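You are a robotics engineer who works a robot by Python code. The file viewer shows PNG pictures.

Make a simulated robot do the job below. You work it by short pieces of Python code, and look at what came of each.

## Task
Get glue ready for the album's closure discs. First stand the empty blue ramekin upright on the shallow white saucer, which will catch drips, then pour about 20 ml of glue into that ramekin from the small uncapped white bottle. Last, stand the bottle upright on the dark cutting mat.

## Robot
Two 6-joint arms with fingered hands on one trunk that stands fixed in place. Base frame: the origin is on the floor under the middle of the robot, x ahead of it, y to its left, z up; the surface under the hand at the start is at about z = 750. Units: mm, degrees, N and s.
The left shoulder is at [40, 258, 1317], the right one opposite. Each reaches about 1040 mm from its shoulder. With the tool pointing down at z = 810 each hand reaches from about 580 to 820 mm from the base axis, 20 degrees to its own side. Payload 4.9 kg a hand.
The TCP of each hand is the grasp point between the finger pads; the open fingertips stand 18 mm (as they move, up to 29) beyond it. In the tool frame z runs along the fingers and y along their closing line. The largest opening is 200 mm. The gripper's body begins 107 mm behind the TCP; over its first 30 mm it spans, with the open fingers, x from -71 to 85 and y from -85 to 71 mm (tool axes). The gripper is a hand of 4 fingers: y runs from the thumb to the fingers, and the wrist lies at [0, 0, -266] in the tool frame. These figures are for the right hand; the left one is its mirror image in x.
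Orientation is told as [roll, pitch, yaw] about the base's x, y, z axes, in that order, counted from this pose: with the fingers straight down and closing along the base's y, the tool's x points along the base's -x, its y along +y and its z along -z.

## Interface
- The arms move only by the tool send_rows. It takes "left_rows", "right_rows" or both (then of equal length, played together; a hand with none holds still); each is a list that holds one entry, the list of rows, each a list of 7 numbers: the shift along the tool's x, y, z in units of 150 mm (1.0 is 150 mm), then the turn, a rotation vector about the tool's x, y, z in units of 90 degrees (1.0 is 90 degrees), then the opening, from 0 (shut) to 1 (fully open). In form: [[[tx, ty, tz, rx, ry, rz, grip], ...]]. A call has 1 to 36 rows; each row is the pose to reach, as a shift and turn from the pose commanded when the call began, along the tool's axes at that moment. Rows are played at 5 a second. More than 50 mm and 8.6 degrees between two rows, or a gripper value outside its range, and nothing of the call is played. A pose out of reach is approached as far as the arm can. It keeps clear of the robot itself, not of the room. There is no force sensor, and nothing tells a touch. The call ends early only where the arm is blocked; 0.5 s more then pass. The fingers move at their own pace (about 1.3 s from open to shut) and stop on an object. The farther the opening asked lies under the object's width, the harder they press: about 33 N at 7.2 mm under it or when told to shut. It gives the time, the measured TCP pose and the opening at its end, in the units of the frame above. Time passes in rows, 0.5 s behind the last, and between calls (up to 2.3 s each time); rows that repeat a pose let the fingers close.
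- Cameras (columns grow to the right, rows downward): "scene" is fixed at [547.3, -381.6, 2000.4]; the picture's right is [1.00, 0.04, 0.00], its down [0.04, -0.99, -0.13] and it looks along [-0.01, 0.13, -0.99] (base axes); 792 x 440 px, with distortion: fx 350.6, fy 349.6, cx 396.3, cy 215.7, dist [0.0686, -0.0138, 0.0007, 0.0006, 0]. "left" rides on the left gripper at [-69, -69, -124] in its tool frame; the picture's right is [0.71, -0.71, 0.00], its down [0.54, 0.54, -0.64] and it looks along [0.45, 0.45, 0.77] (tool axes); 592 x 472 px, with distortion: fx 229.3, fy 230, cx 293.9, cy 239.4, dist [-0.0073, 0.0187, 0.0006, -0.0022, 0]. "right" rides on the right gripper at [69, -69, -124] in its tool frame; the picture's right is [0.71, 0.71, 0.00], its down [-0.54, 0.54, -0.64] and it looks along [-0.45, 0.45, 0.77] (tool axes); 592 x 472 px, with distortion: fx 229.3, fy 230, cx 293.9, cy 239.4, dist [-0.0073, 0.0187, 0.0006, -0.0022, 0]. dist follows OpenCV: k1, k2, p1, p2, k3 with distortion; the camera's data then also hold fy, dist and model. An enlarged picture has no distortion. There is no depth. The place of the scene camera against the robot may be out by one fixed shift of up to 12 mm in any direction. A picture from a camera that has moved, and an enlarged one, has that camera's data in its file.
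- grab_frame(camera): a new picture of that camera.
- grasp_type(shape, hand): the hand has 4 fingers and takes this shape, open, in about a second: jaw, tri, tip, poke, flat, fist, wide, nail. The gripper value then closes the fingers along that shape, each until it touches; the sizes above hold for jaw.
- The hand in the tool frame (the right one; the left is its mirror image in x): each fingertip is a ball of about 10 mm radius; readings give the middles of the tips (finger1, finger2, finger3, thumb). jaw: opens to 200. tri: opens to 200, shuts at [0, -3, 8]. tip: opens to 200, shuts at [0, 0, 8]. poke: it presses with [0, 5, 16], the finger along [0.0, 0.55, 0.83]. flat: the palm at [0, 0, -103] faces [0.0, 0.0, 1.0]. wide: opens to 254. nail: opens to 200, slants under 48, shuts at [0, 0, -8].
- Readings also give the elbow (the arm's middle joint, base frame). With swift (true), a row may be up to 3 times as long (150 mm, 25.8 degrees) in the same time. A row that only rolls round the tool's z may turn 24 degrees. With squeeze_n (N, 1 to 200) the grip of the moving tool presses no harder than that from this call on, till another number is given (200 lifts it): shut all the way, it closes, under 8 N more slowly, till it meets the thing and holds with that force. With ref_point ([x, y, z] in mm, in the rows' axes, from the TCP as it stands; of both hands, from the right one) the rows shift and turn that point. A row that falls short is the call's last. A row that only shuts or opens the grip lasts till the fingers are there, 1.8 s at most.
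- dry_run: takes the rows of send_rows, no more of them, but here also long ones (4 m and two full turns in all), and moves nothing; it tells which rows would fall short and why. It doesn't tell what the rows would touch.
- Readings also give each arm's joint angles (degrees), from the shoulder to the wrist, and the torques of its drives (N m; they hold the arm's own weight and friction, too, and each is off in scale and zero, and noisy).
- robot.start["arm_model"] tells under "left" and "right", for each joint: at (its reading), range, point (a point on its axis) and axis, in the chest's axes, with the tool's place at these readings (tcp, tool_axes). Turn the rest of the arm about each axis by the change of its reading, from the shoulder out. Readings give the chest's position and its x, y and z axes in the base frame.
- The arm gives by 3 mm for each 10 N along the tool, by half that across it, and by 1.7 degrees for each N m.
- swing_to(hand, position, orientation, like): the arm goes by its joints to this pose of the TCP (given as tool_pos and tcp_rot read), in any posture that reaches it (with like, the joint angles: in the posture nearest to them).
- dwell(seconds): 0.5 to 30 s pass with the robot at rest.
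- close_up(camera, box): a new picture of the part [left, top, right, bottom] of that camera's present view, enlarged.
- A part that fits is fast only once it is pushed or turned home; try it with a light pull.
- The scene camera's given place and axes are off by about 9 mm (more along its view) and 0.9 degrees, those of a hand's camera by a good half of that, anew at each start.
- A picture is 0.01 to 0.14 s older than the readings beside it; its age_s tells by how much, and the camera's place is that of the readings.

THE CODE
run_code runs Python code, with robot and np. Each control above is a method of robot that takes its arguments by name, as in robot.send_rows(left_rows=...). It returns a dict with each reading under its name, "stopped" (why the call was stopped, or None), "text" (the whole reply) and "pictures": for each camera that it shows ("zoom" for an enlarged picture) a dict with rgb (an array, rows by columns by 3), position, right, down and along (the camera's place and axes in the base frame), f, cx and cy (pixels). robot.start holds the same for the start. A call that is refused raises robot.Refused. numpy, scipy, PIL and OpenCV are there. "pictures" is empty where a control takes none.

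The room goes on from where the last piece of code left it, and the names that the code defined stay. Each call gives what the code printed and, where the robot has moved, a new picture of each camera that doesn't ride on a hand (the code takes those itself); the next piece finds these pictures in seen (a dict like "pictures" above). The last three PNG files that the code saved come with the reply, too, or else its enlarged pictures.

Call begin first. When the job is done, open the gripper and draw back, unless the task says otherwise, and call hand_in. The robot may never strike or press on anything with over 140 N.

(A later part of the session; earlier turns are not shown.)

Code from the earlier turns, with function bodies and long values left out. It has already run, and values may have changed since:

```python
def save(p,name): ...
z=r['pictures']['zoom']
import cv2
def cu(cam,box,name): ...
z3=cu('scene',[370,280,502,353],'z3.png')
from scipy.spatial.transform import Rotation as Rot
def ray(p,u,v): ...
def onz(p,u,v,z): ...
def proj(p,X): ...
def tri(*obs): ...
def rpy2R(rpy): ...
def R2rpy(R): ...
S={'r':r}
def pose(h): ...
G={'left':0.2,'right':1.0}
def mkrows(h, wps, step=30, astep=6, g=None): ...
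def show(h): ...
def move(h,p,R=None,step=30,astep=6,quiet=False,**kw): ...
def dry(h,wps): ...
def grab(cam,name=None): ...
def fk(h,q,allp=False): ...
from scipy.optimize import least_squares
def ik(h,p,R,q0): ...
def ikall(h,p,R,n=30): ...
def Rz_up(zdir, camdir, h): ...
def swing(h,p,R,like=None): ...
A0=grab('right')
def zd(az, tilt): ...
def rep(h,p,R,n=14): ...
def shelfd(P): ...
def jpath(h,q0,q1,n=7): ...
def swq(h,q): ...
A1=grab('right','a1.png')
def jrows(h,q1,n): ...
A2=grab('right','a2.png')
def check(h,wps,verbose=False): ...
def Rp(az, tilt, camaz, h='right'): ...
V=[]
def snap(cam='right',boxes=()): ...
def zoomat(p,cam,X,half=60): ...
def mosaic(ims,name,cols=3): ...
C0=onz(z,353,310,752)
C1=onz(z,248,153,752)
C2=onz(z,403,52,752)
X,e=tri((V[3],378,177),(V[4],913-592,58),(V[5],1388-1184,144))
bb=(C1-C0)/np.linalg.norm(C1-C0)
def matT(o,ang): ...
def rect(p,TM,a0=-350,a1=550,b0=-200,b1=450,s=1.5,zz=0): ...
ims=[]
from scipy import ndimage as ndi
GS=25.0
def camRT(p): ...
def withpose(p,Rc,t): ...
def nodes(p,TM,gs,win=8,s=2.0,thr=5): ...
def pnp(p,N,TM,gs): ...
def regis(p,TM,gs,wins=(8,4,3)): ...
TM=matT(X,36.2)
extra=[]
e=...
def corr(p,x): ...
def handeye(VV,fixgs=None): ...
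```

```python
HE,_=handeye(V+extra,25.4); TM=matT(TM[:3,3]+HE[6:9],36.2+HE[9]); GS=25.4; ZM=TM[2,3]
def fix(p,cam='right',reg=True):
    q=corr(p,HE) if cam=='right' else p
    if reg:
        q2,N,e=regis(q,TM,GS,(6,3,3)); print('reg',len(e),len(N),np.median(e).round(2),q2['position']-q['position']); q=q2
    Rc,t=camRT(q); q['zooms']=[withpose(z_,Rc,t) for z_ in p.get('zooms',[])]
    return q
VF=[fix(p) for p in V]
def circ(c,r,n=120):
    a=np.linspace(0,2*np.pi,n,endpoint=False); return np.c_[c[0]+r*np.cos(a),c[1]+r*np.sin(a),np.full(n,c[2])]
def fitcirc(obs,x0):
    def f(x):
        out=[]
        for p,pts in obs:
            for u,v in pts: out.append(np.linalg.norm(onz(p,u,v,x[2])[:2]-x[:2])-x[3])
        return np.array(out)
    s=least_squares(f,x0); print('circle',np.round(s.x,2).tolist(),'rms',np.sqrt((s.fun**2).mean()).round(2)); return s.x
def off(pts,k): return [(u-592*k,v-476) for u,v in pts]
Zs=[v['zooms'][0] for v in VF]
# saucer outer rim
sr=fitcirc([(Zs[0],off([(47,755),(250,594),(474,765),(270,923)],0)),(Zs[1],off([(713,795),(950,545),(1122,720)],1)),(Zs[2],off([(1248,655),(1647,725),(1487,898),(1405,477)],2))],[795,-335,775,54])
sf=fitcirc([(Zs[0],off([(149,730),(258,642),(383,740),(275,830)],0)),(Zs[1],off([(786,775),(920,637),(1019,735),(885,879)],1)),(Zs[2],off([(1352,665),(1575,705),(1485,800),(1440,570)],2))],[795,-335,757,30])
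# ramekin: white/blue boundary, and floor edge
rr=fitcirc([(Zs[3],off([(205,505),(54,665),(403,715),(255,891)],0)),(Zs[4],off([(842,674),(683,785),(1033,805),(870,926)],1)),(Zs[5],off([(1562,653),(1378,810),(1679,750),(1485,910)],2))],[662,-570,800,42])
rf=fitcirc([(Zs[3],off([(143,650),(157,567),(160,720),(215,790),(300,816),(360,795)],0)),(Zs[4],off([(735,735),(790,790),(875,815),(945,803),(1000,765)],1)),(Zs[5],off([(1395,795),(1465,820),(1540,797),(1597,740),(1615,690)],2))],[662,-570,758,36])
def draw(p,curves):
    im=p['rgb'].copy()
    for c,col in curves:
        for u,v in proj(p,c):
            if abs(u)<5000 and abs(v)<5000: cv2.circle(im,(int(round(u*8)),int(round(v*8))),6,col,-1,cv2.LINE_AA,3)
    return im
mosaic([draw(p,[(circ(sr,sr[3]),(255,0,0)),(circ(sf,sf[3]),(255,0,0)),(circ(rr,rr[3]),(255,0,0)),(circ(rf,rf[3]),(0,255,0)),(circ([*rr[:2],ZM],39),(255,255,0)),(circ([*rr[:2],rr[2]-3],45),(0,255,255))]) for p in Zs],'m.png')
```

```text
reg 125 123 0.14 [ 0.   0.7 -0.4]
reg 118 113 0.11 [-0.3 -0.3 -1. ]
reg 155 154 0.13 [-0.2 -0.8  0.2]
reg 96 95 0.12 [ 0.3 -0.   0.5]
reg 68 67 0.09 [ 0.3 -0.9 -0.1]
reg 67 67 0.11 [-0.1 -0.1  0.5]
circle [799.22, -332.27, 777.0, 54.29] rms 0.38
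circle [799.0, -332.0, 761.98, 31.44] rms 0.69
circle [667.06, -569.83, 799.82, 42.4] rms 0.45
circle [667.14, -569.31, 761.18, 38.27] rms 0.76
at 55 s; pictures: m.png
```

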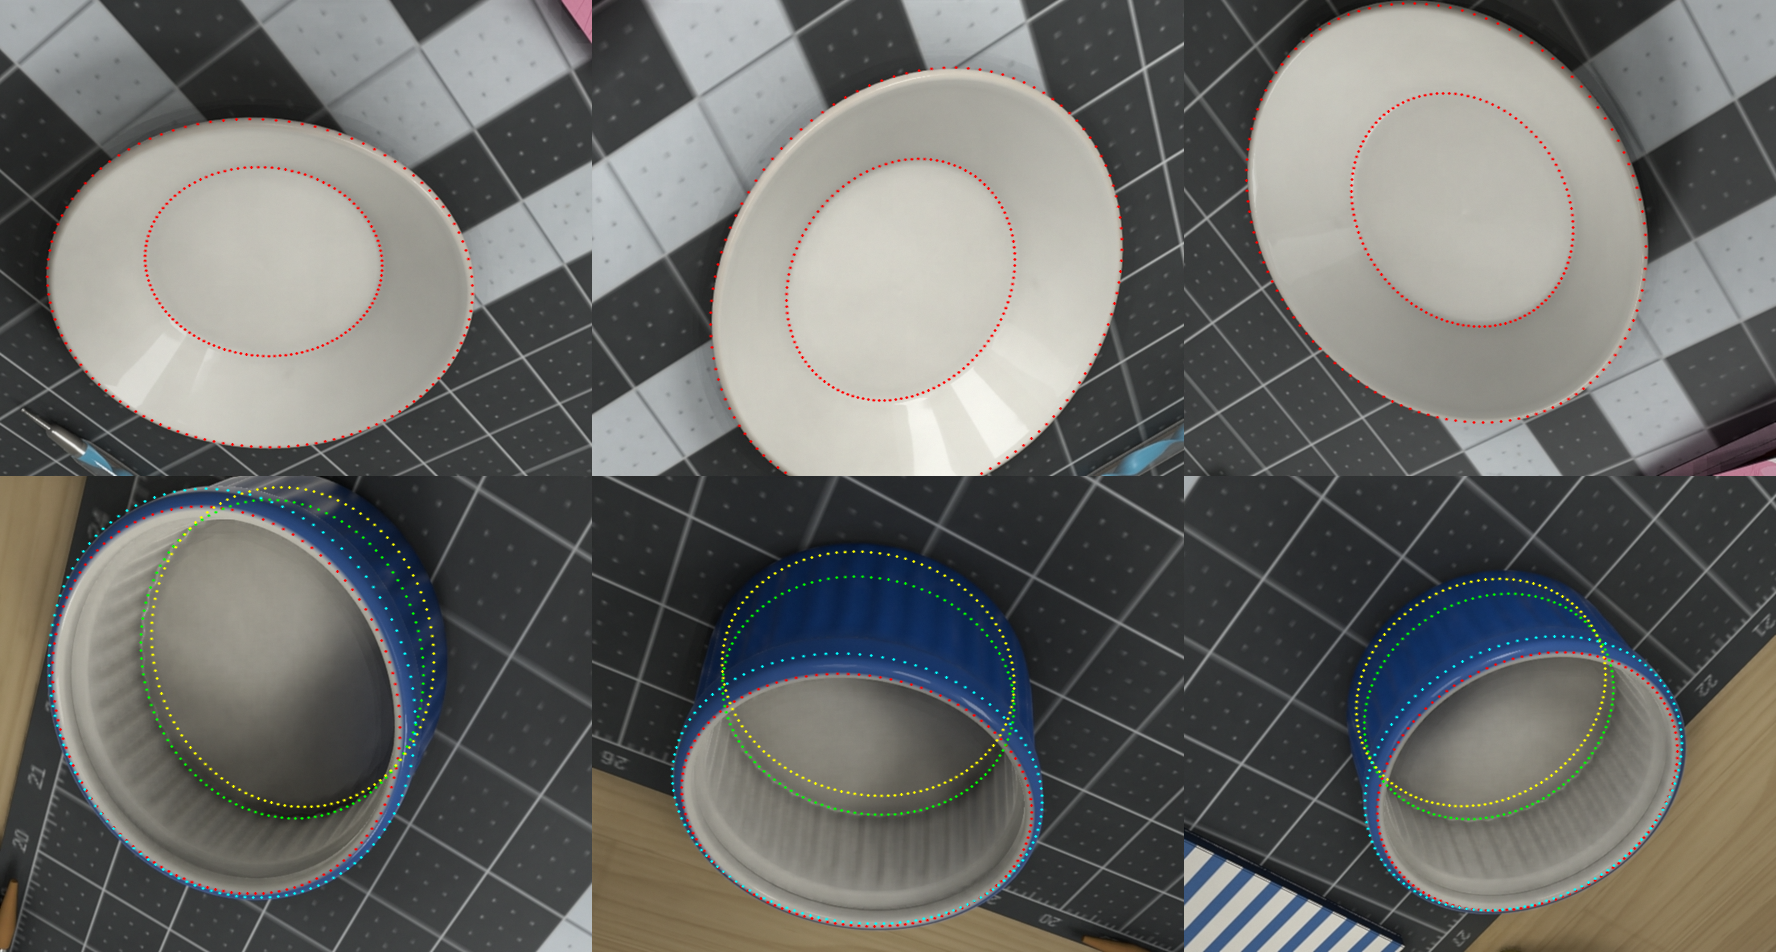

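```python
RAM=np.array([667.1,-569.7,ZM]); SAU=np.array([799.1,-332.2,ZM])
def settle(t=0.5): S['r']=robot.dwell(seconds=t)
def err(h,p,R):
    pc,Rc=pose(h); return np.array(p)-pc,np.degrees(Rot.from_matrix(R@Rc.T).as_rotvec())
def goto(h,p,R,step=25,astep=6,tol=0.8,n=2,**kw):
    p=np.array(p,float); move(h,p,R,step,astep,quiet=True,**kw); settle()
    for k in range(n):
        if S['r']['stopped']: break
        e,a=err(h,p,R)
        if np.linalg.norm(e)<tol and np.linalg.norm(a)<0.4: break
        move(h,p,R,step,astep,quiet=True); settle()
    show(h); print('   err',*err(h,p,R))
def grip(h,g,reps=1,**kw):
    G[h]=g; S['r']=robot.send_rows(**{h+'_rows':[[[0,0,0,0,0,0,g]]*reps]},**kw); settle(0.8); print('grip',S['r'][h+'_grip_width'],S['r'][h+'_fingertips'])
Rg=Rp(-26,9,154); Pg=RAM+[0,0,31]-8*Rg[:,2]
Rs=Rp(-6,9,174); Ps=SAU+[0,0,17+31]-8*Rs[:,2]
print(Pg,Ps)
check('right',[(Pg+[0,0,70],Rg),(Pg,Rg),(Pg+[0,0,70],Rg),(Ps+[0,0,50],Rs),(Ps,Rs),(Ps-[0,0,8],Rs)],True)
goto('right',Pg+[0,0,70],Rg)
grip('right',0.58)
p=snap(); zoomat(p,'right',RAM+[0,0,30],110); q=fix(p)
mosaic([p,draw(q['zooms'][0],[(circ(rr,rr[3]),(255,0,0))])],'m.png',2)
```

```text
[ 666.  -569.2  791.5] [ 797.9 -332.1  808.5]
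  q [  34.    30.9    0.    65.2   61.5 -114.2    5.7] err 0.0 margin 50 jump 9 el [ 246.3 -449.9 1069.5] wr [ 628.6 -550.9 1123.9]
  q [  33.1   28.4    0.    57.4   53.6 -102.1   -2.1] err 0.0 margin 51 jump 6 el [ 246.5 -435.7 1059.3] wr [ 628.6 -550.9 1053.9]
  q [  34.    30.9    0.    65.2   61.5 -114.2    5.7] err 0.0 margin 50 jump 6 el [ 246.3 -449.9 1069.5] wr [ 628.6 -550.9 1123.9]
  q [  53.7    5.7    0.    40.5   35.3 -103.1  -11.2] err 0.0 margin 29 jump 8 el [ 358.7 -295.4 1123.1] wr [ 756.5 -327.7 1120.9]
  q [ 55.1   5.5   0.   30.9  30.3 -92.  -16.3] err 0.0 margin 28 jump 6 el [ 363.4 -293.7 1130.7] wr [ 756.5 -327.7 1070.9]
  q [ 55.7   5.4   0.   28.6  29.4 -89.9 -17.2] err 0.0 margin 27 jump 1 el [ 365.3 -293.4 1134. ] wr [ 756.5 -327.7 1062.9]
right t 59.7 pos [666.0, -568.6, 861.7] rot [6.3, -6.3, -71.3] w 199.1 q [34.1, 30.8, 0.0, 64.8, 61.3, -114.1, 5.5] elb [249.3, -446.6, 1070.6] stopped None
   err [-0.  -0.6 -0.2] [-0.  -0.1 -0. ]
grip 116.2 [[67.1, -0.9, 8.2], [0.3, 67.0, 8.1], [-66.6, 0.4, 8.1], [0.0, -68.3, 8.0]]
reg 52 52 0.14 [ 0.5 -0.5  1.6]
at 63 s; pictures: scene, m.png
```

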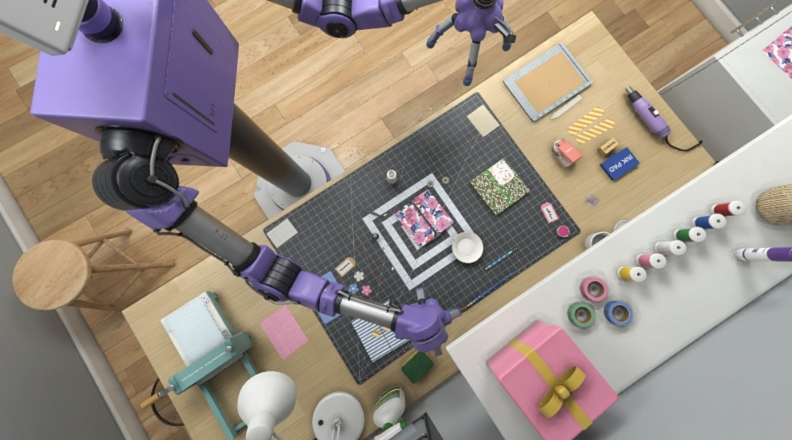

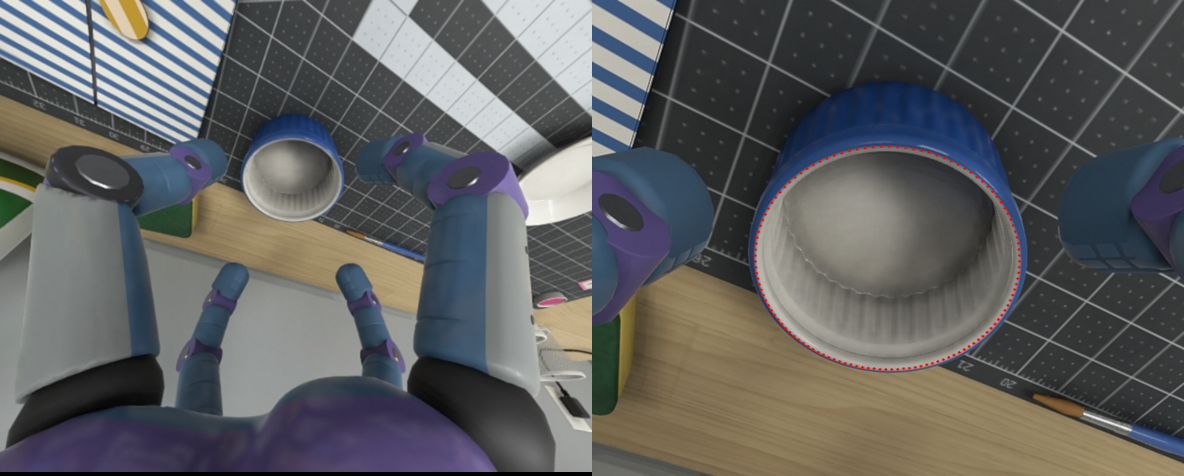

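```python
grip('right',0.54)
goto('right',Pg+[0,0,30],Rg,step=12)
goto('right',Pg,Rg,step=8,tol=0.6)
p=snap(); zoomat(p,'right',RAM+[0,0,30],130); q=fix(p)
print(S['r']['right_fingertips'])
mosaic([p,draw(q['zooms'][0],[(circ(rr,rr[3]),(255,0,0))])],'m.png',2)
```

```text
grip 107.4 [[63.8, 0.1, 7.3], [-0.1, 64.1, 8.5], [-64.0, 0.3, 8.0], [-0.2, -62.6, 7.4]]
right t 68.3 pos [665.9, -568.7, 822.5] rot [6.0, -6.7, -71.8] w 107.4 q [33.4, 29.2, 0.0, 61.1, 56.3, -107.7, 2.0] elb [246.2, -437.5, 1062.9] stopped None
   err [ 0.1 -0.5 -1. ] [ 0.5 -0.3  0.5]
right t 72.3 pos [668.2, -569.6, 790.4] rot [6.3, -6.1, -71.2] w 107.5 q [33.8, 28.1, 0.0, 56.1, 53.0, -101.8, -2.6] elb [249.7, -434.0, 1061.5] stopped None
   err [-2.2  0.4  1.1] [-0.2 -0.2 -0.1]
reg 33 32 0.16 [ 1.2 -0.5  0.8]
[[63.8, 0.1, 7.3], [-0.1, 64.1, 8.5], [-64.0, 0.3, 8.0], [-0.2, -62.6, 7.4]]
at 73 s; pictures: scene, m.png
```

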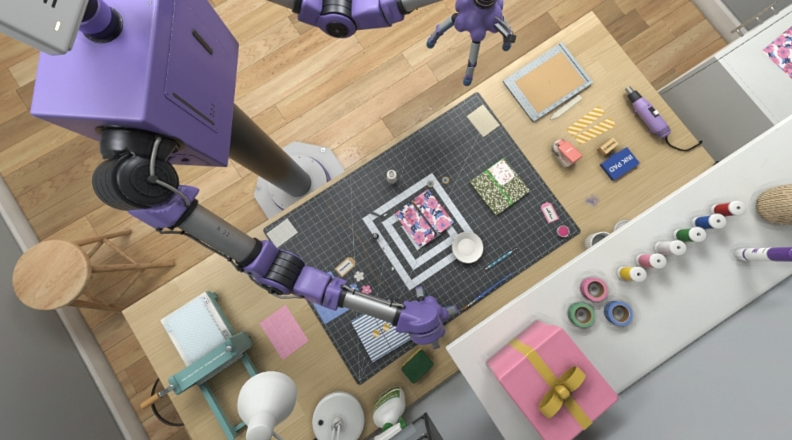

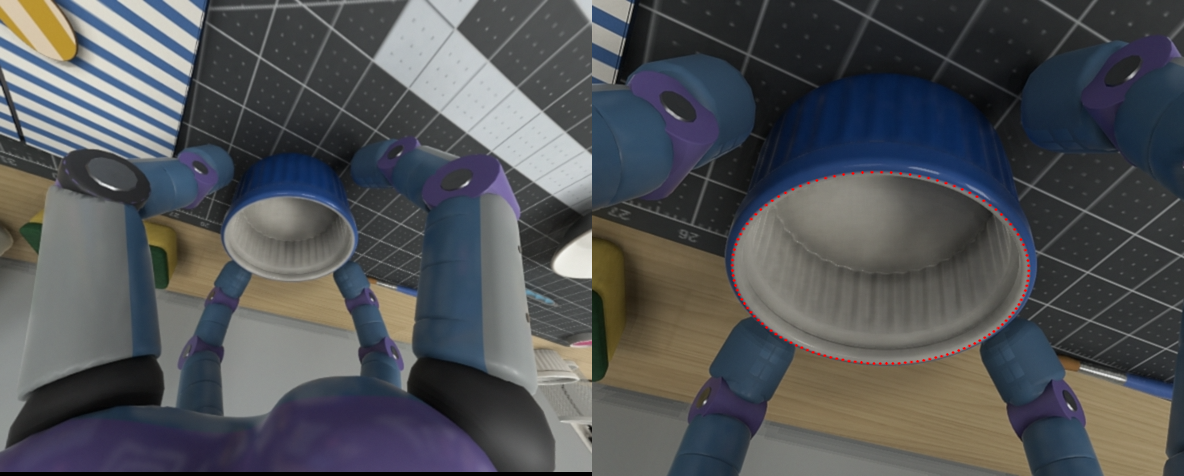

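```python
def nudge(h,d,n=2,rv=(0,0,0),**kw):
    p0,Rr=pose(h); d=np.array(d,float); rv=np.array(rv,float)
    rows=[[*map(float,Rr.T@d*(i/n)/150),*map(float,Rr.T@rv*(i/n)/90),G[h]] for i in range(1,n+1)]
    S['r']=robot.send_rows(**{h+'_rows':[rows]},**kw); settle(); show(h)
nudge('right',[-2.2,0.4,0.5])
grip('right',0.0,reps=3,squeeze_n=7)
show('right')
grip('right',0.0,reps=3,squeeze_n=14)
p=snap(); zoomat(p,'right',RAM+[0,0,30],130); q=fix(p); Hg0=p
mosaic([p,draw(q['zooms'][0],[(circ(rr,rr[3]),(255,0,0))])],'m.png',2)
```

```text
right t 74.2 pos [665.0, -569.5, 791.1] rot [6.3, -6.1, -71.2] w 107.5 q [33.3, 28.3, 0.0, 56.9, 53.4, -102.1, -2.3] elb [248.3, -437.9, 1059.2] stopped None
grip 84.2 [[50.6, 0.3, 7.9], [-0.4, 51.1, 7.7], [-50.9, -0.1, 7.1], [0.0, -50.6, 7.3]]
right t 76.7 pos [665.6, -568.7, 789.8] rot [6.3, -6.1, -71.2] w 84.2 q [33.3, 28.3, 0.0, 56.8, 53.4, -102.0, -2.3] elb [248.3, -437.9, 1059.2] stopped None
grip 83.4 [[50.3, -0.6, 7.7], [-0.1, 50.0, 8.1], [-50.9, -0.1, 7.1], [0.0, -50.6, 7.3]]
reg 40 40 0.15 [-0.3 -0.3  1.3]
at 79 s; pictures: scene, m.png
```

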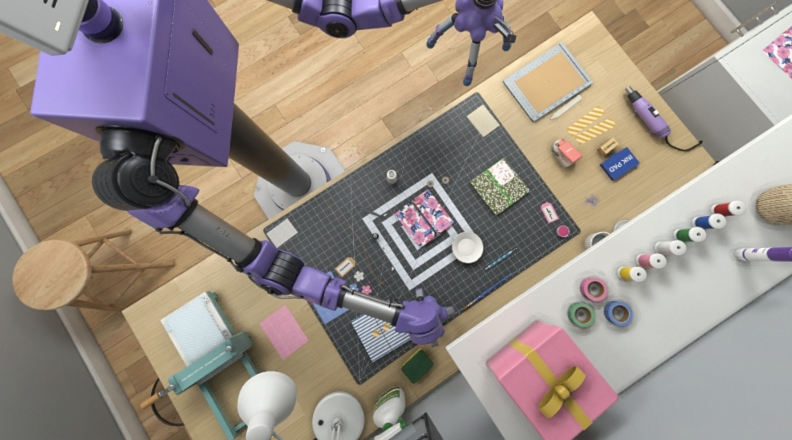

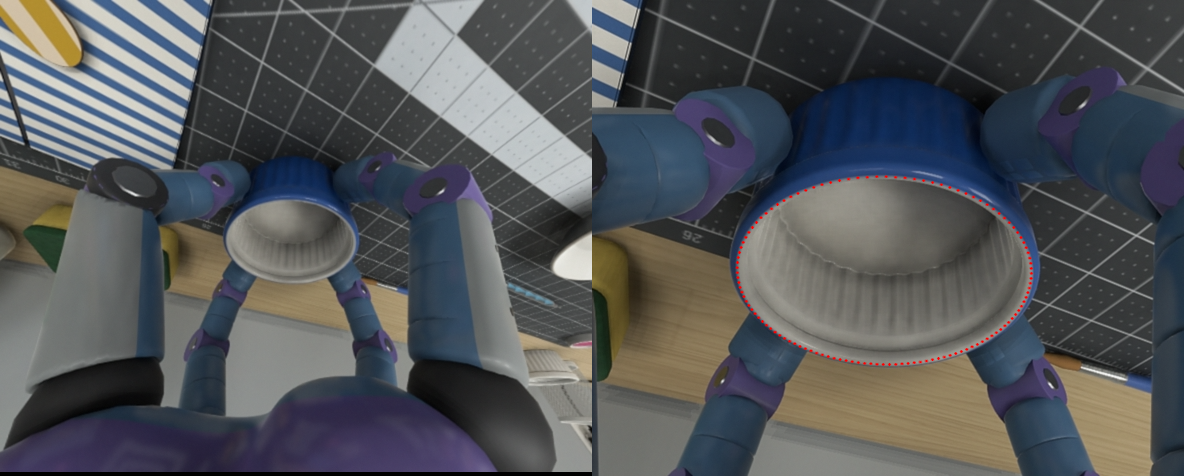

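```python
Qg=q; Rc_g,t_g=camRT(Qg)
def carried(qnow,P):  # world points at the grasp -> now, riding with the camera
    Rc,t=camRT(qnow); return (np.atleast_2d(P)-t_g)@Rc_g@Rc.T+t
pg,Rg_m=pose('right')
move('right',pg+[0,0,15],Rg_m,step=5); move('right',pg+[0,0,65],Rg_m,step=12); settle()
p=snap(); zoomat(p,'right',RAM+[0,0,95],130); q=fix(p); im1=draw(q['zooms'][0],[(carried(q,circ(rr,rr[3])),(255,0,0))])
print(S['r']['right_grip_width'])
Rs=Rot.from_euler('z',20,degrees=True).as_matrix()@Rg_m
goto('right',Ps+[0,0,35],Rs,step=18,n=0)
p=snap(); zoomat(p,'right',SAU+[0,0,60],130); q=fix(p); im2=draw(q['zooms'][0],[(carried(q,circ(rr,rr[3])),(255,0,0)),(circ(sr,sr[3]),(0,255,0))])
b=carried(q,[RAM,RAM+[0,0,100]]); print('ramekin base',b[0],'axis',b[1]-b[0],'saucer',SAU)
mosaic([im1,p,im2],'m.png',3)
```

```text
right t 79.9 pos [665.7, -568.3, 805.6] rot [6.3, -6.1, -71.2] w 83.4 q [33.2, 28.9, 0.0, 59.0, 55.2, -104.9, -0.5] elb [247.6, -438.7, 1061.7] stopped None
right t 81.3 pos [664.7, -570.2, 855.4] rot [6.3, -6.2, -71.2] w 83.4 q [33.7, 30.9, 0.0, 64.7, 61.1, -113.5, 5.1] elb [245.7, -451.2, 1070.0] stopped None
reg 61 61 0.18 [-0.5  0.1  0.3]
83.4
right t 86.6 pos [797.8, -332.2, 842.0] rot [6.0, -6.1, -50.9] w 82.5 q [54.5, 5.6, 0.0, 36.7, 33.4, -99.4, -13.2] elb [359.2, -297.2, 1126.2] stopped None
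   err [0.1 0.1 1.5] [ 0.2 -0.2 -0.3]
reg 67 64 0.15 [-0.6 -0.4  0.3]
ramekin base [ 799.1 -332.9  804.3] axis [  0.3   0.2 100. ] saucer [ 799.1 -332.2  752.6]
at 87 s; pictures: scene, m.png
```

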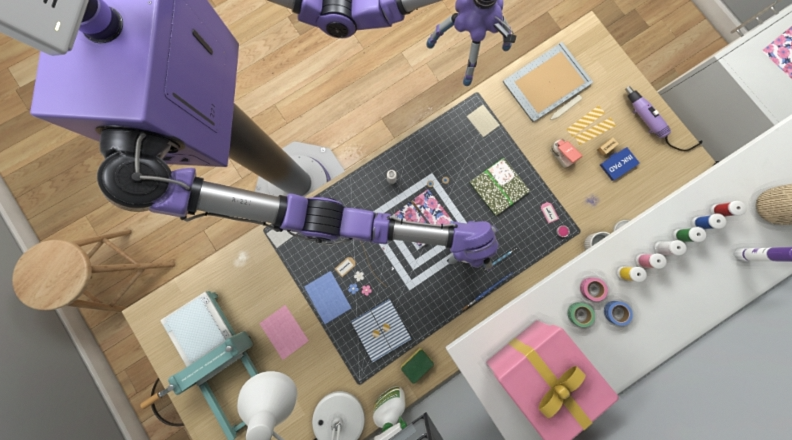

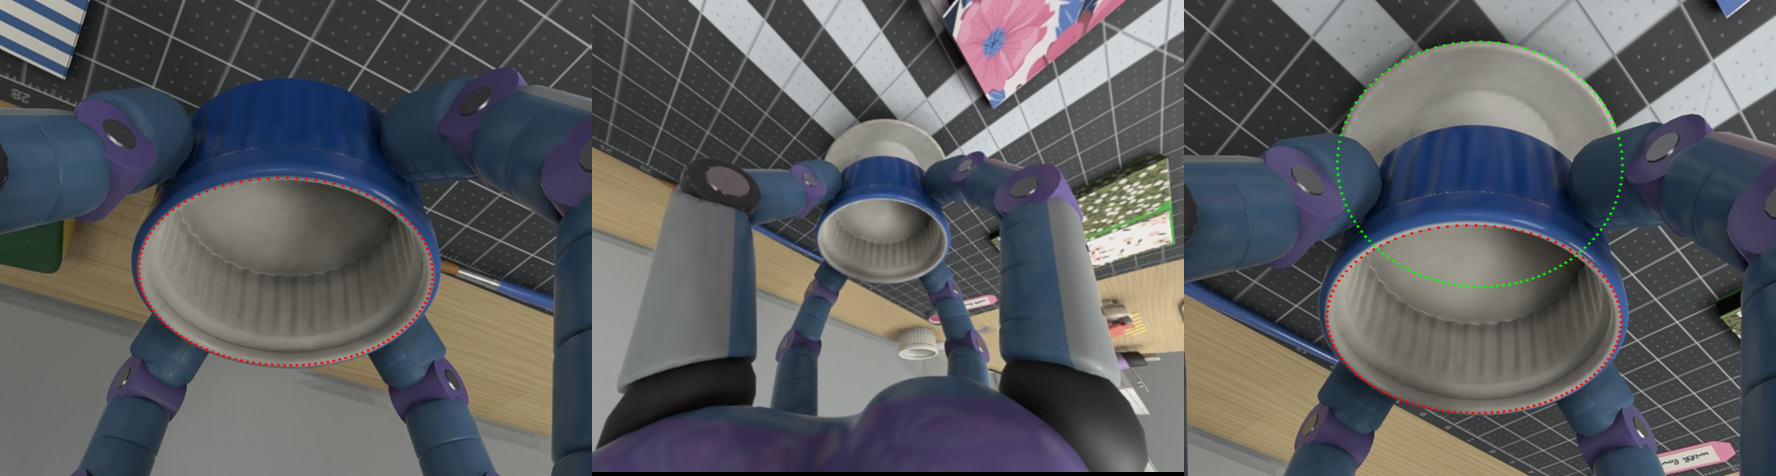

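```python
def st():
    p=grab('right'); z_=robot.close_up(camera='right',box=[200,140,380,284])['pictures']['zoom']; p['zooms']=[z_]; q=fix(p)
    b=carried(q,[RAM,RAM+[0,0,100]]); print('  base',b[0],'axis',b[1]-b[0],'tq',S['r']['right_joint torques'],S['r']['right_fingertips']); return q
nudge('right',[0,0.5,-29],n=6); qa=st()
Q=[qa]
def blue(z_):
    im=z_['rgb'].astype(float); m=(im[...,2]-im[...,0]>45)&(im[...,2]-im[...,1]>25); col=m[:,270:330].mean(1); ys=np.where(col>.5)[0]
    d=np.clip((im[:,270:330,2]-im[:,270:330,0]).mean(1),0,None); 
    return ys[0], ys[ys<260][-1]
print(blue(qa['zooms'][0]))
for k in range(3):
    nudge('right',[0,0,-2],n=2); Q.append(st()); print(blue(Q[-1]['zooms'][0]))
mosaic([draw(q['zooms'][0],[(carried(q,circ(rr,rr[3])),(255,0,0)),(circ(sr,sr[3]),(0,255,0))]) for q in Q],'m.png',2)
```

```text
right t 89.2 pos [798.2, -331.4, 811.6] rot [6.0, -6.2, -51.1] w 82.5 q [55.7, 5.4, 0.0, 30.2, 30.3, -92.5, -16.3] elb [363.5, -293.6, 1133.9] stopped None
reg 67 65 0.16 [ 0.4 -2.  -1. ]
  base [ 799.3 -332.4  774.7] axis [  0.3   0.3 100. ] tq [32.86, 1.31, 0.96, 8.06, 0.22, 0.49, 0.34] [[49.5, -1.2, 8.0], [-0.1, 50.0, 8.1], [-50.6, -0.8, 8.0], [0.0, -50.6, 7.3]]
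(np.int64(63), np.int64(192))
right t 90.6 pos [796.8, -331.9, 809.9] rot [6.0, -6.2, -51.1] w 82.5 q [55.5, 5.3, 0.0, 30.4, 30.2, -92.5, -16.2] elb [364.4, -294.3, 1133.6] stopped None
reg 70 68 0.17 [ 0.6 -0.7 -0.3]
  base [ 798.6 -331.4  773.4] axis [  0.3   0.2 100. ] tq [32.81, 1.07, 0.89, 8.35, 0.29, 0.38, 0.31] [[49.5, -1.2, 8.0], [-0.1, 50.0, 8.1], [-50.6, -0.8, 8.0], [0.0, -50.6, 7.3]]
(np.int64(66), np.int64(192))
right t 91.6 pos [796.8, -331.2, 808.8] rot [6.1, -6.1, -51.1] w 82.5 q [55.6, 5.3, 0.0, 29.9, 30.0, -92.0, -16.5] elb [364.4, -294.3, 1133.6] stopped None
reg 73 71 0.17 [0.4 0.1 0.3]
  base [ 798.5 -331.4  771.4] axis [  0.3   0.2 100. ] tq [32.23, 1.52, 0.98, 8.03, 0.2, 0.42, 0.27] [[49.5, -1.2, 8.0], [-0.1, 50.0, 8.1], [-50.6, -0.8, 8.0], [0.0, -50.6, 7.3]]
(np.int64(75), np.int64(192))
right t 92.7 pos [798.4, -331.6, 807.2] rot [6.1, -6.1, -51.1] w 82.6 q [55.7, 5.3, 0.0, 29.4, 29.8, -91.5, -16.7] elb [363.6, -293.4, 1137.6] stopped None
reg 70 66 0.15 [-0.  -0.2 -0.1]
  base [ 798.5 -331.8  769.3] axis [  0.3   0.2 100. ] tq [32.91, 1.48, 1.33, 7.48, 0.31, 0.47, 0.25] [[49.5, -1.2, 8.0], [-0.1, 50.0, 8.1], [-50.6, -0.8, 8.0], [0.0, -50.6, 7.3]]
(np.int64(78), np.int64(193))
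at 93 s; pictures: scene, m.png
```

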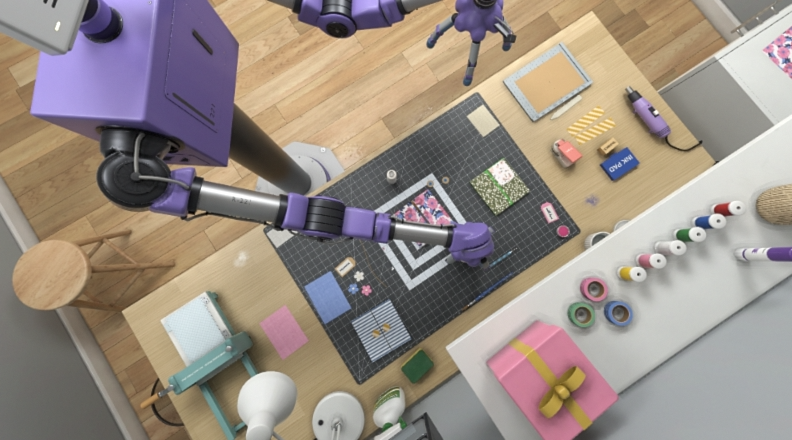

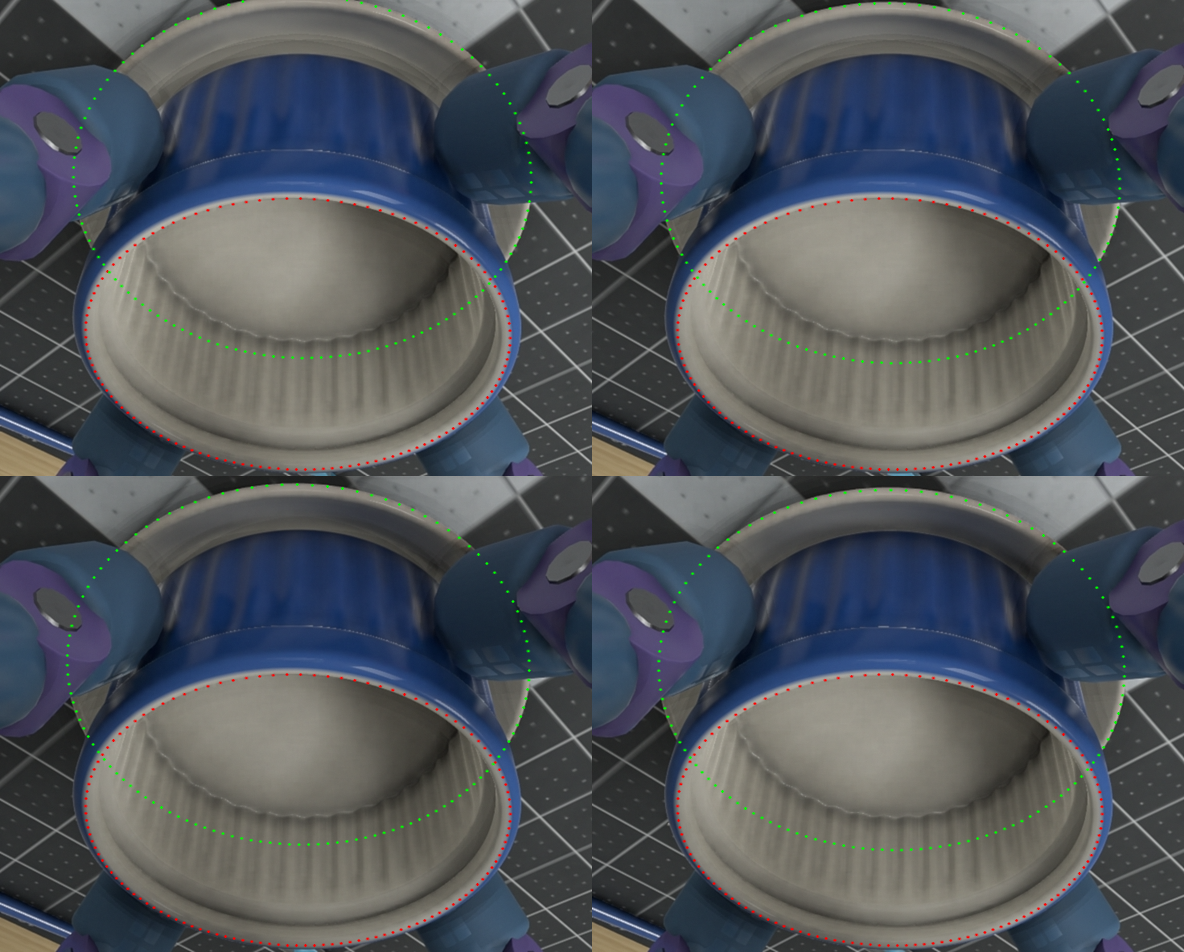

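```python
for k in range(2):
    nudge('right',[0.2,-0.1,-1.6],n=2); Q.append(st())
mosaic([draw(q['zooms'][0],[(carried(q,circ(rr,rr[3])),(255,0,0)),(circ(sr,sr[3]),(0,255,0))]) for q in Q[-2:]],'m.png',2)
```

```text
right t 93.9 pos [799.2, -331.0, 805.1] rot [6.0, -6.2, -50.9] w 83.2 q [56.3, 5.3, 0.0, 28.3, 29.5, -90.7, -17.0] elb [368.6, -295.4, 1139.6] stopped None
reg 70 65 0.18 [ 0.5 -1.1  0.9]
  base [ 799.4 -331.1  768.5] axis [  0.3   0.2 100. ] tq [32.36, 1.36, 0.06, 7.83, 0.29, 0.57, 0.24] [[49.5, -1.2, 8.0], [-0.1, 50.0, 8.1], [-50.6, -0.8, 8.0], [0.0, -50.6, 7.3]]
right t 95.0 pos [799.5, -331.1, 804.9] rot [6.0, -6.2, -51.1] w 83.2 q [56.5, 5.3, 0.0, 27.9, 29.3, -90.4, -17.1] elb [368.8, -291.5, 1137.3] stopped None
reg 68 65 0.16 [ 0.5 -1.2  0.8]
  base [ 799.7 -331.3  768.3] axis [  0.3   0.2 100. ] tq [30.12, 1.64, 0.74, 6.8, 0.39, 0.47, 0.23] [[49.5, -1.2, 8.0], [-0.1, 50.0, 8.1], [-50.6, -0.8, 8.0], [0.0, -50.6, 7.3]]
at 95 s; pictures: scene, m.png
```

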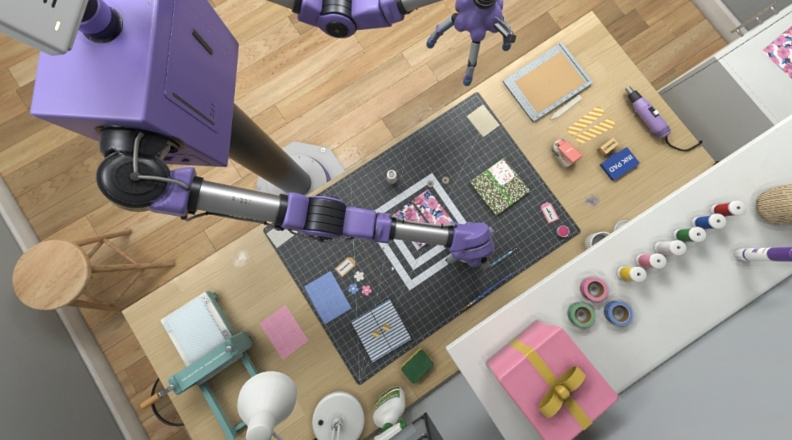

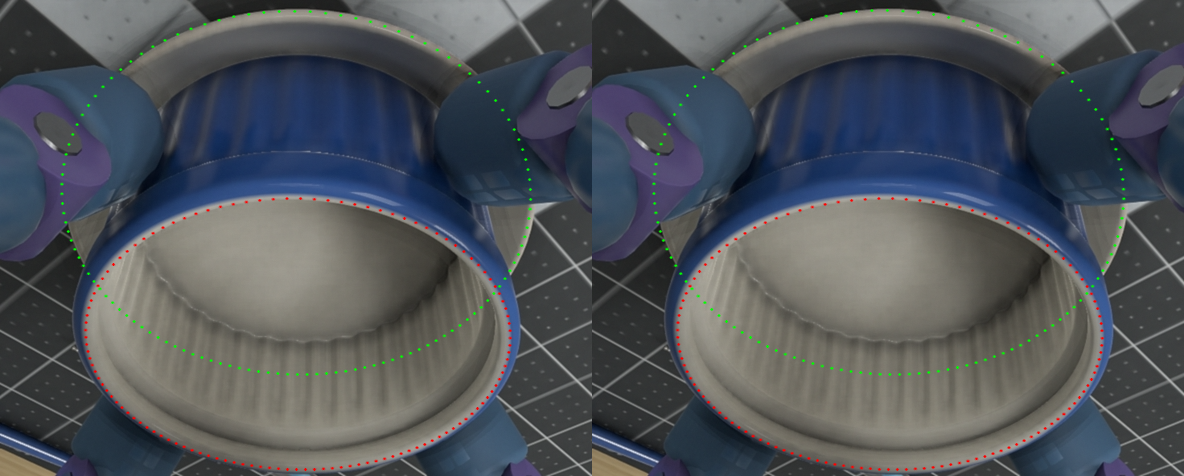

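```python
grip('right',0.56)
Q.append(st())
p0,R_=pose('right'); move('right',p0+[-8,0,70],R_,step=12); grip('right',1.0)
p=snap(); zoomat(p,'right',SAU+[0,0,45],70); q=fix(p); E0=q
dz=768.4-ZM
rr2=np.array([799.5,-331.5,rr[2]+dz,rr[3]]); rf2=np.array([799.5,-331.5,rf[2]+dz,rf[3]])
mosaic([Q[-1]['zooms'][0],p,draw(q['zooms'][0],[(circ(rr2,rr2[3]),(255,0,0)),(circ(rf2,rf2[3]),(255,255,0)),(circ(sr,sr[3]),(0,255,0))])],'m.png',3)
```

```text
grip 111.5 [[66.5, 0.1, 8.2], [0.0, 64.9, 7.7], [-66.0, 0.0, 8.2], [-0.2, -65.5, 8.2]]
reg 72 69 0.14 [-0.3 -1.1  0.9]
  base [ 799.3 -331.5  765.8] axis [  0.3   0.2 100. ] tq [31.96, 2.01, 0.45, 7.12, 0.27, 0.31, 0.19] [[66.5, 0.1, 8.2], [0.0, 64.9, 7.7], [-66.0, 0.0, 8.2], [-0.2, -65.5, 8.2]]
right t 98.7 pos [789.2, -331.3, 871.9] rot [6.0, -6.3, -51.1] w 111.5 q [51.9, 5.9, 0.0, 45.6, 37.8, -108.1, -8.8] elb [351.5, -295.2, 1113.1] stopped None
grip 199.4 [[109.5, -0.8, 7.9], [0.3, 110.2, 8.0], [-110.0, -0.7, 7.9], [-0.6, -110.4, 7.7]]
reg 122 122 0.12 [ 0.5 -0.4  0.2]
at 101 s; pictures: scene, m.png
```

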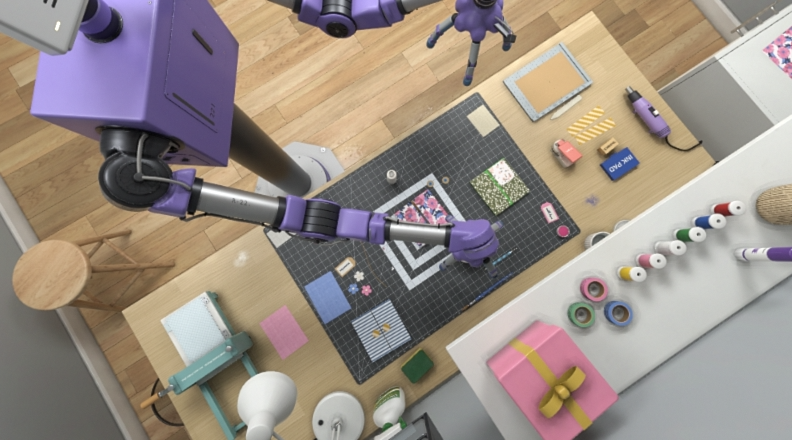

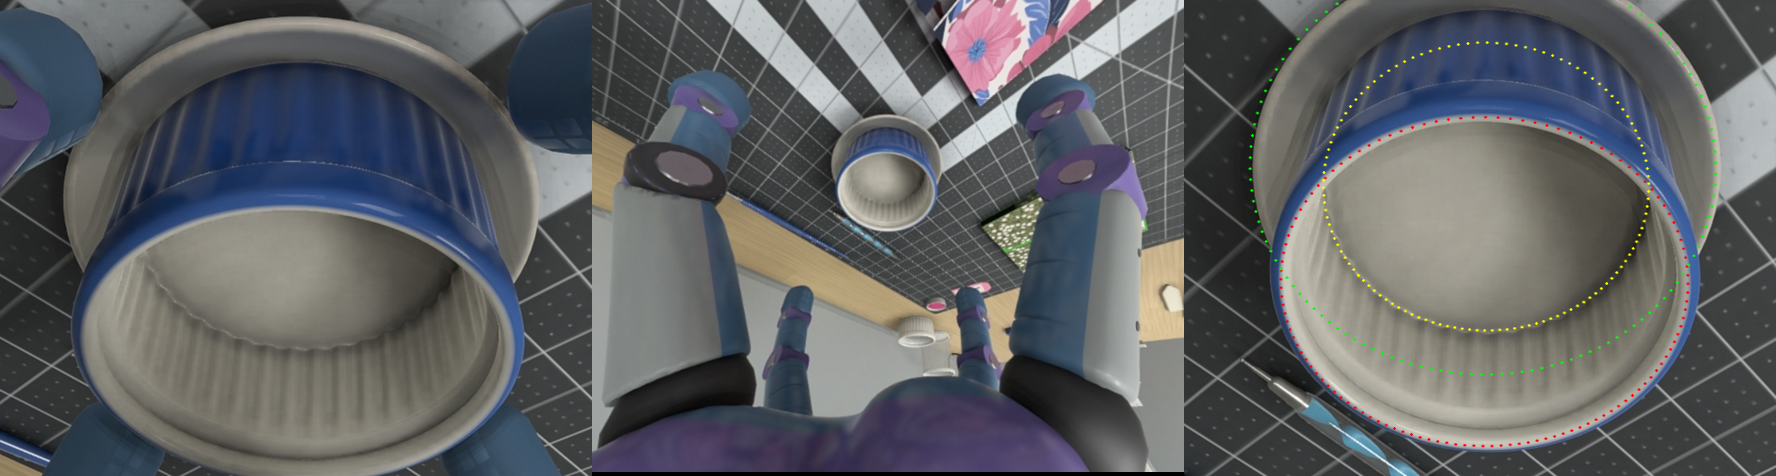

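```python
EV=[E0]
vs=[([775,-335,885],Rp(-6,14,100)),([790,-345,885],Rp(-6,14,30)),([775,-325,885],Rp(-6,14,260))]
print(check('right',[vs[0],vs[1],vs[0],vs[2]],True))
for k,(p_,R_) in enumerate(vs):
    if k==2: move('right',vs[0][0],Rp(-6,14,130),astep=8,quiet=True); settle()
    move('right',p_,R_,astep=8); p=snap(); zoomat(corr(p,HE),'right',SAU+[0,0,52],72); EV.append(fix(p))
mosaic([draw(q['zooms'][0],[(circ(rr2,rr2[3]),(255,0,0)),(circ(rf2,rf2[3],60),(255,255,0))]) for q in EV[1:]]+[q['zooms'][0] for q in EV[1:]],'m.png',3)
```

```text
q [  43.6    6.8    0.    61.3   40.5 -111.    67.6] err 0.0 margin 29 jump 9 el [ 319.4 -302.3 1070.8] wr [ 711.1 -328.3 1142.8]
  q [  46.8    7.4    0.    55.7   39.1 -107.7  135.1] err 0.0 margin 30 jump 8 el [ 332.2 -306.1 1087. ] wr [ 726.1 -338.3 1142.8]
  q [  43.6    6.8    0.    61.3   40.5 -111.    67.6] err 0.0 margin 30 jump 8 el [ 319.4 -302.3 1070.8] wr [ 711.1 -328.3 1142.8]
  q [  43.5    5.9    0.    61.6   39.8 -111.3  -91.8] err 0.0 margin 29 jump 8 el [ 319.3 -296.2 1069.7] wr [ 711.1 -318.3 1142.8]
True
right t 103.7 pos [778.0, -336.5, 886.7] rot [12.5, 7.0, -124.6] w 199.6 q [43.7, 6.9, 0.0, 61.2, 40.4, -110.7, 67.8] elb [323.2, -301.6, 1074.5] stopped None
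reg 119 117 0.1 [0.3 0.7 0.3]
right t 106.4 pos [788.4, -343.1, 883.8] rot [-2.4, 13.9, 164.4] w 199.6 q [46.3, 7.4, 0.0, 56.3, 39.2, -107.7, 135.5] elb [330.9, -305.7, 1083.7] stopped None
reg 147 145 0.17 [-0.1 -0.2  1.8]
right t 114.4 pos [774.8, -323.8, 886.2] rot [-9.3, -10.7, 36.1] w 199.6 q [43.5, 5.8, 0.0, 61.7, 39.9, -111.2, -92.0] elb [320.1, -296.8, 1070.5] stopped None
reg 155 153 0.11 [ 1.5 -2.  -0.6]
at 115 s; pictures: scene, m.png
```

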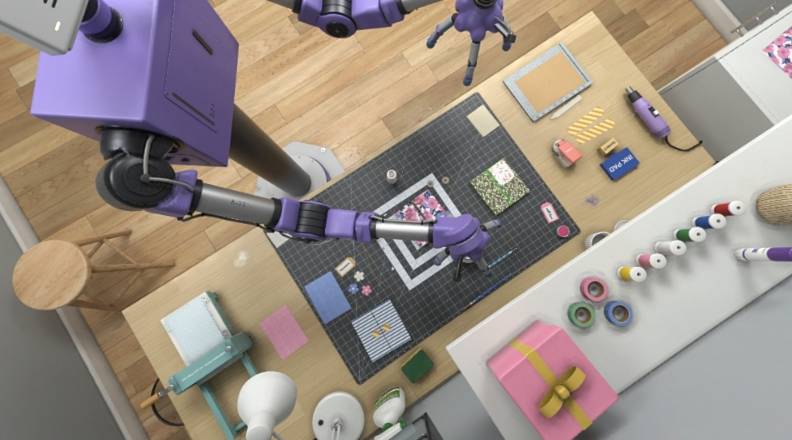

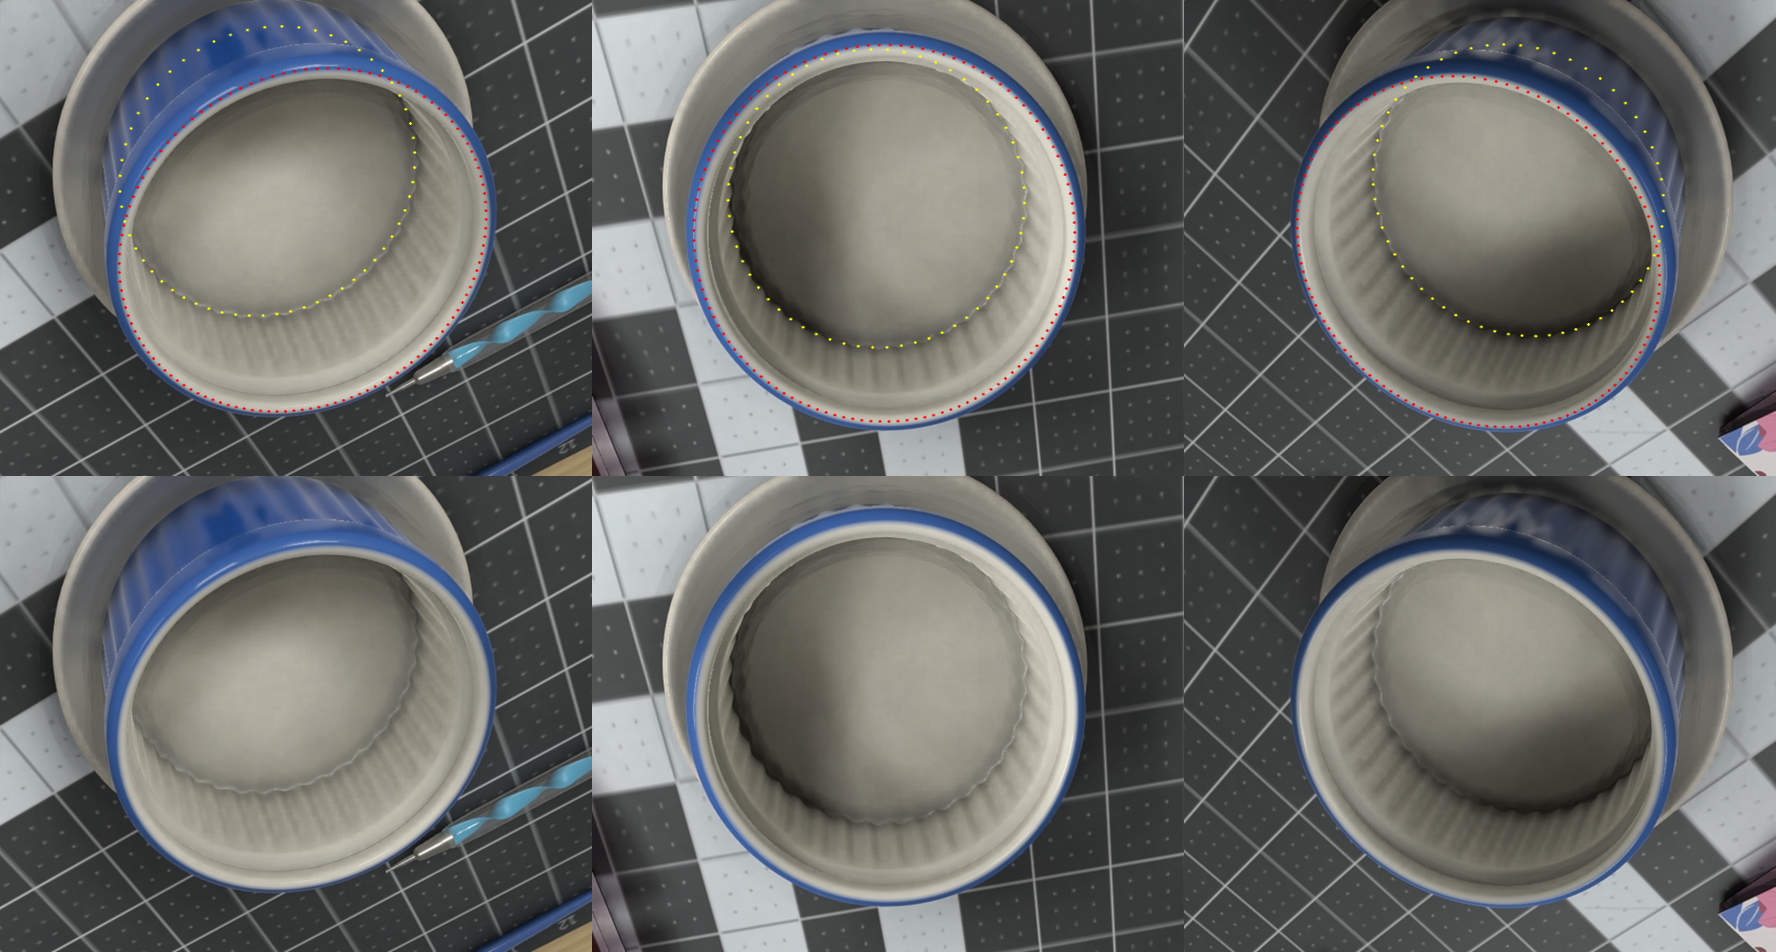

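```python
def rectc(p,c,zz,half=46,s=6):
    return rect(p,matT([c[0],c[1],zz],0),-half,half,-half,half,s)
def enh(im,sg=14,k=12):
    g=im.astype(np.float32).mean(2); g=cv2.GaussianBlur(g,(0,0),1.2); b=cv2.GaussianBlur(g,(0,0),sg); o=np.clip(128+k*100*(g-b)/(b+5),0,255).astype(np.uint8); return np.dstack([o]*3)
ims=[enh(rectc(q['zooms'][0],rf2,rf2[2])) for q in EV]+[enh(rectc(Zs[3],rf,rf[2]))]+[enh(rectc(z3,onz(z3,344,214,761),761))]
mosaic(ims,'m.png',3)
```

```text
at 115 s; pictures: m.png
```

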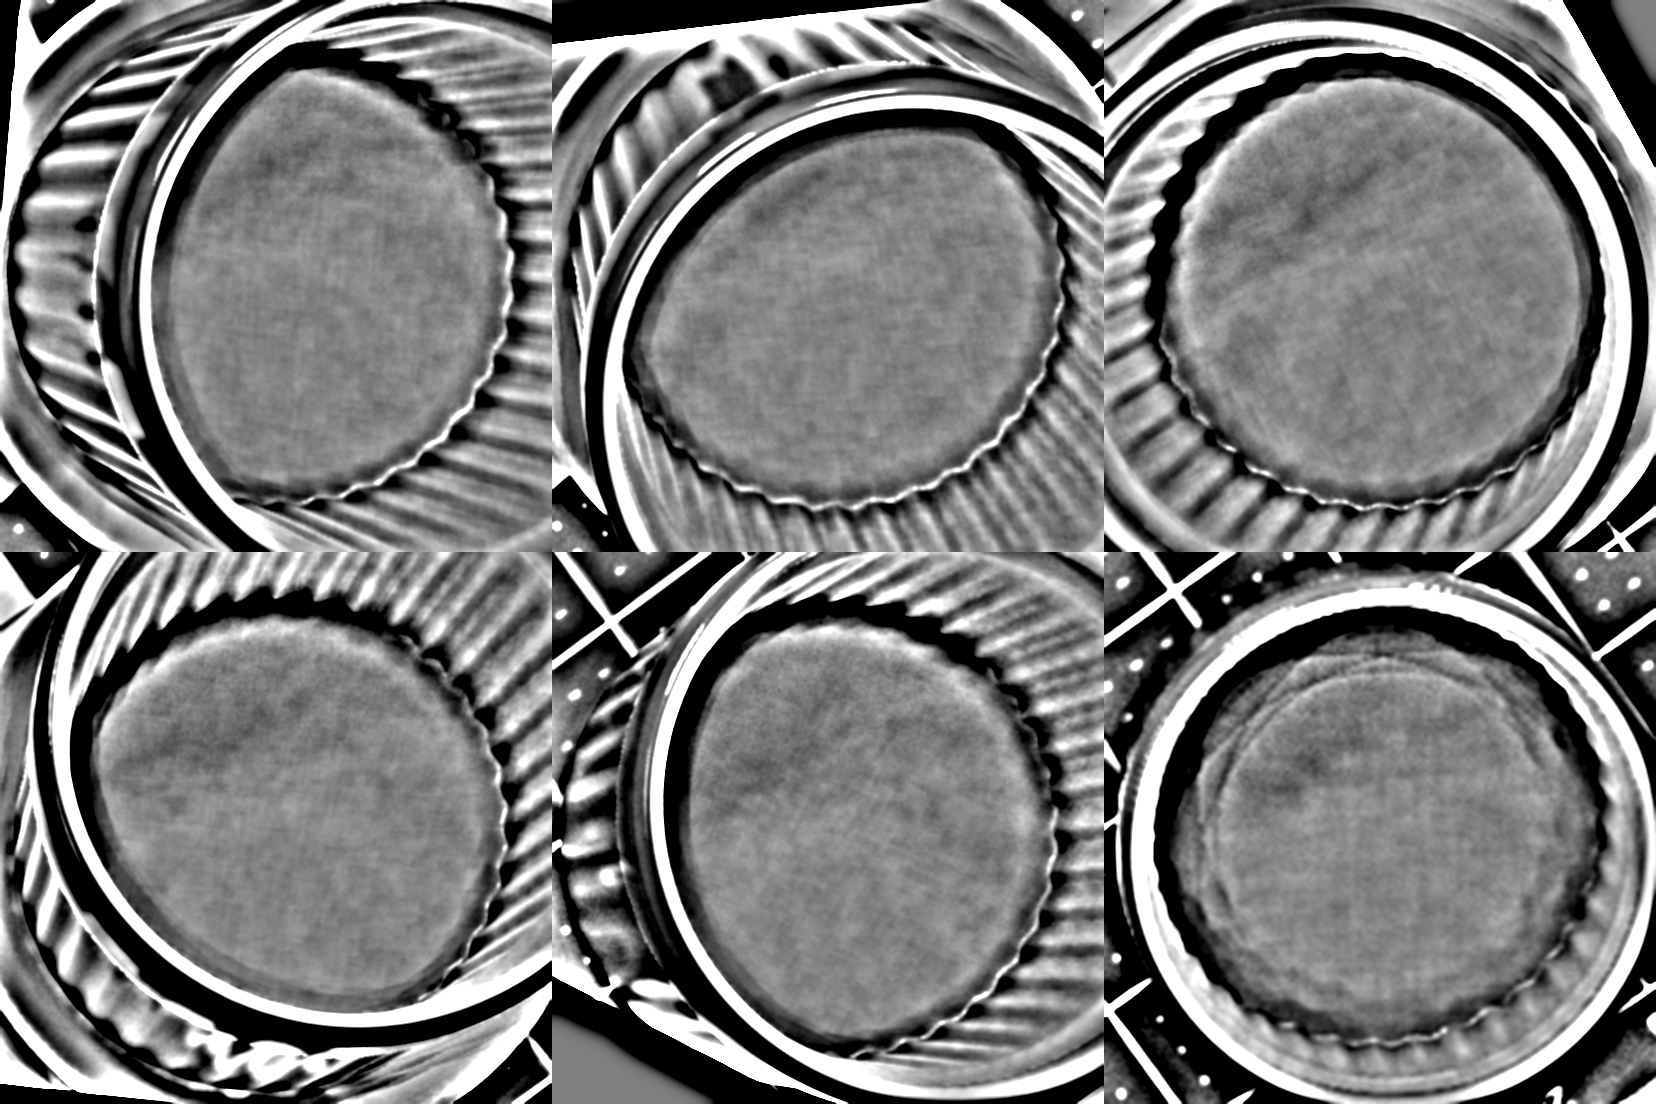

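```python
BOT=np.array([523,-97,ZM])
vs=[([700,-270,930],Rp(0,30,150)),([600,-170,950],Rp(20,45,60)),([535,-92,915],Rp(30,48,30)),([510,-110,900],Rp(35,55,-30)),([470,-140,860],Rp(38,65,-50))]
print(check('right',vs,True))
```

```text
q [  21.9    2.     0.    99.2   38.  -111.    21.4] err 0.0 margin 25 jump 9 el [ 209.6 -271.1  982.7] wr [ 567.2 -270.  1160.1]
  q [  0.2  -7.5   0.  123.4  38.4 -97.8 103.9] err 0.0 margin 15 jump 9 el [  74.1 -209.2  946.6] wr [ 423.5 -234.3 1137.9]
  q [-13.2 -23.    0.  127.4  35.9 -90.5 119. ] err 4.7 margin 0 jump 5 el [  -6.2 -112.3  974.5] wr [ 366.  -196.5 1091.4]
  q [-22.4 -14.2   0.  128.7  46.  -74.7 172. ] err 16.7 margin 0 jump 10 el [ -67.5 -166.8  969.4] wr [ 320.8 -221.4 1043.7]
  q [-31.6   9.6   0.  121.3  74.2 -44.6 172. ] err 28.6 margin 0 jump 18 el [-124.7 -320.5  985.8] wr [ 271.6 -290.6  949.1]
False
at 115 s; pictures: none, as the robot has not moved
```

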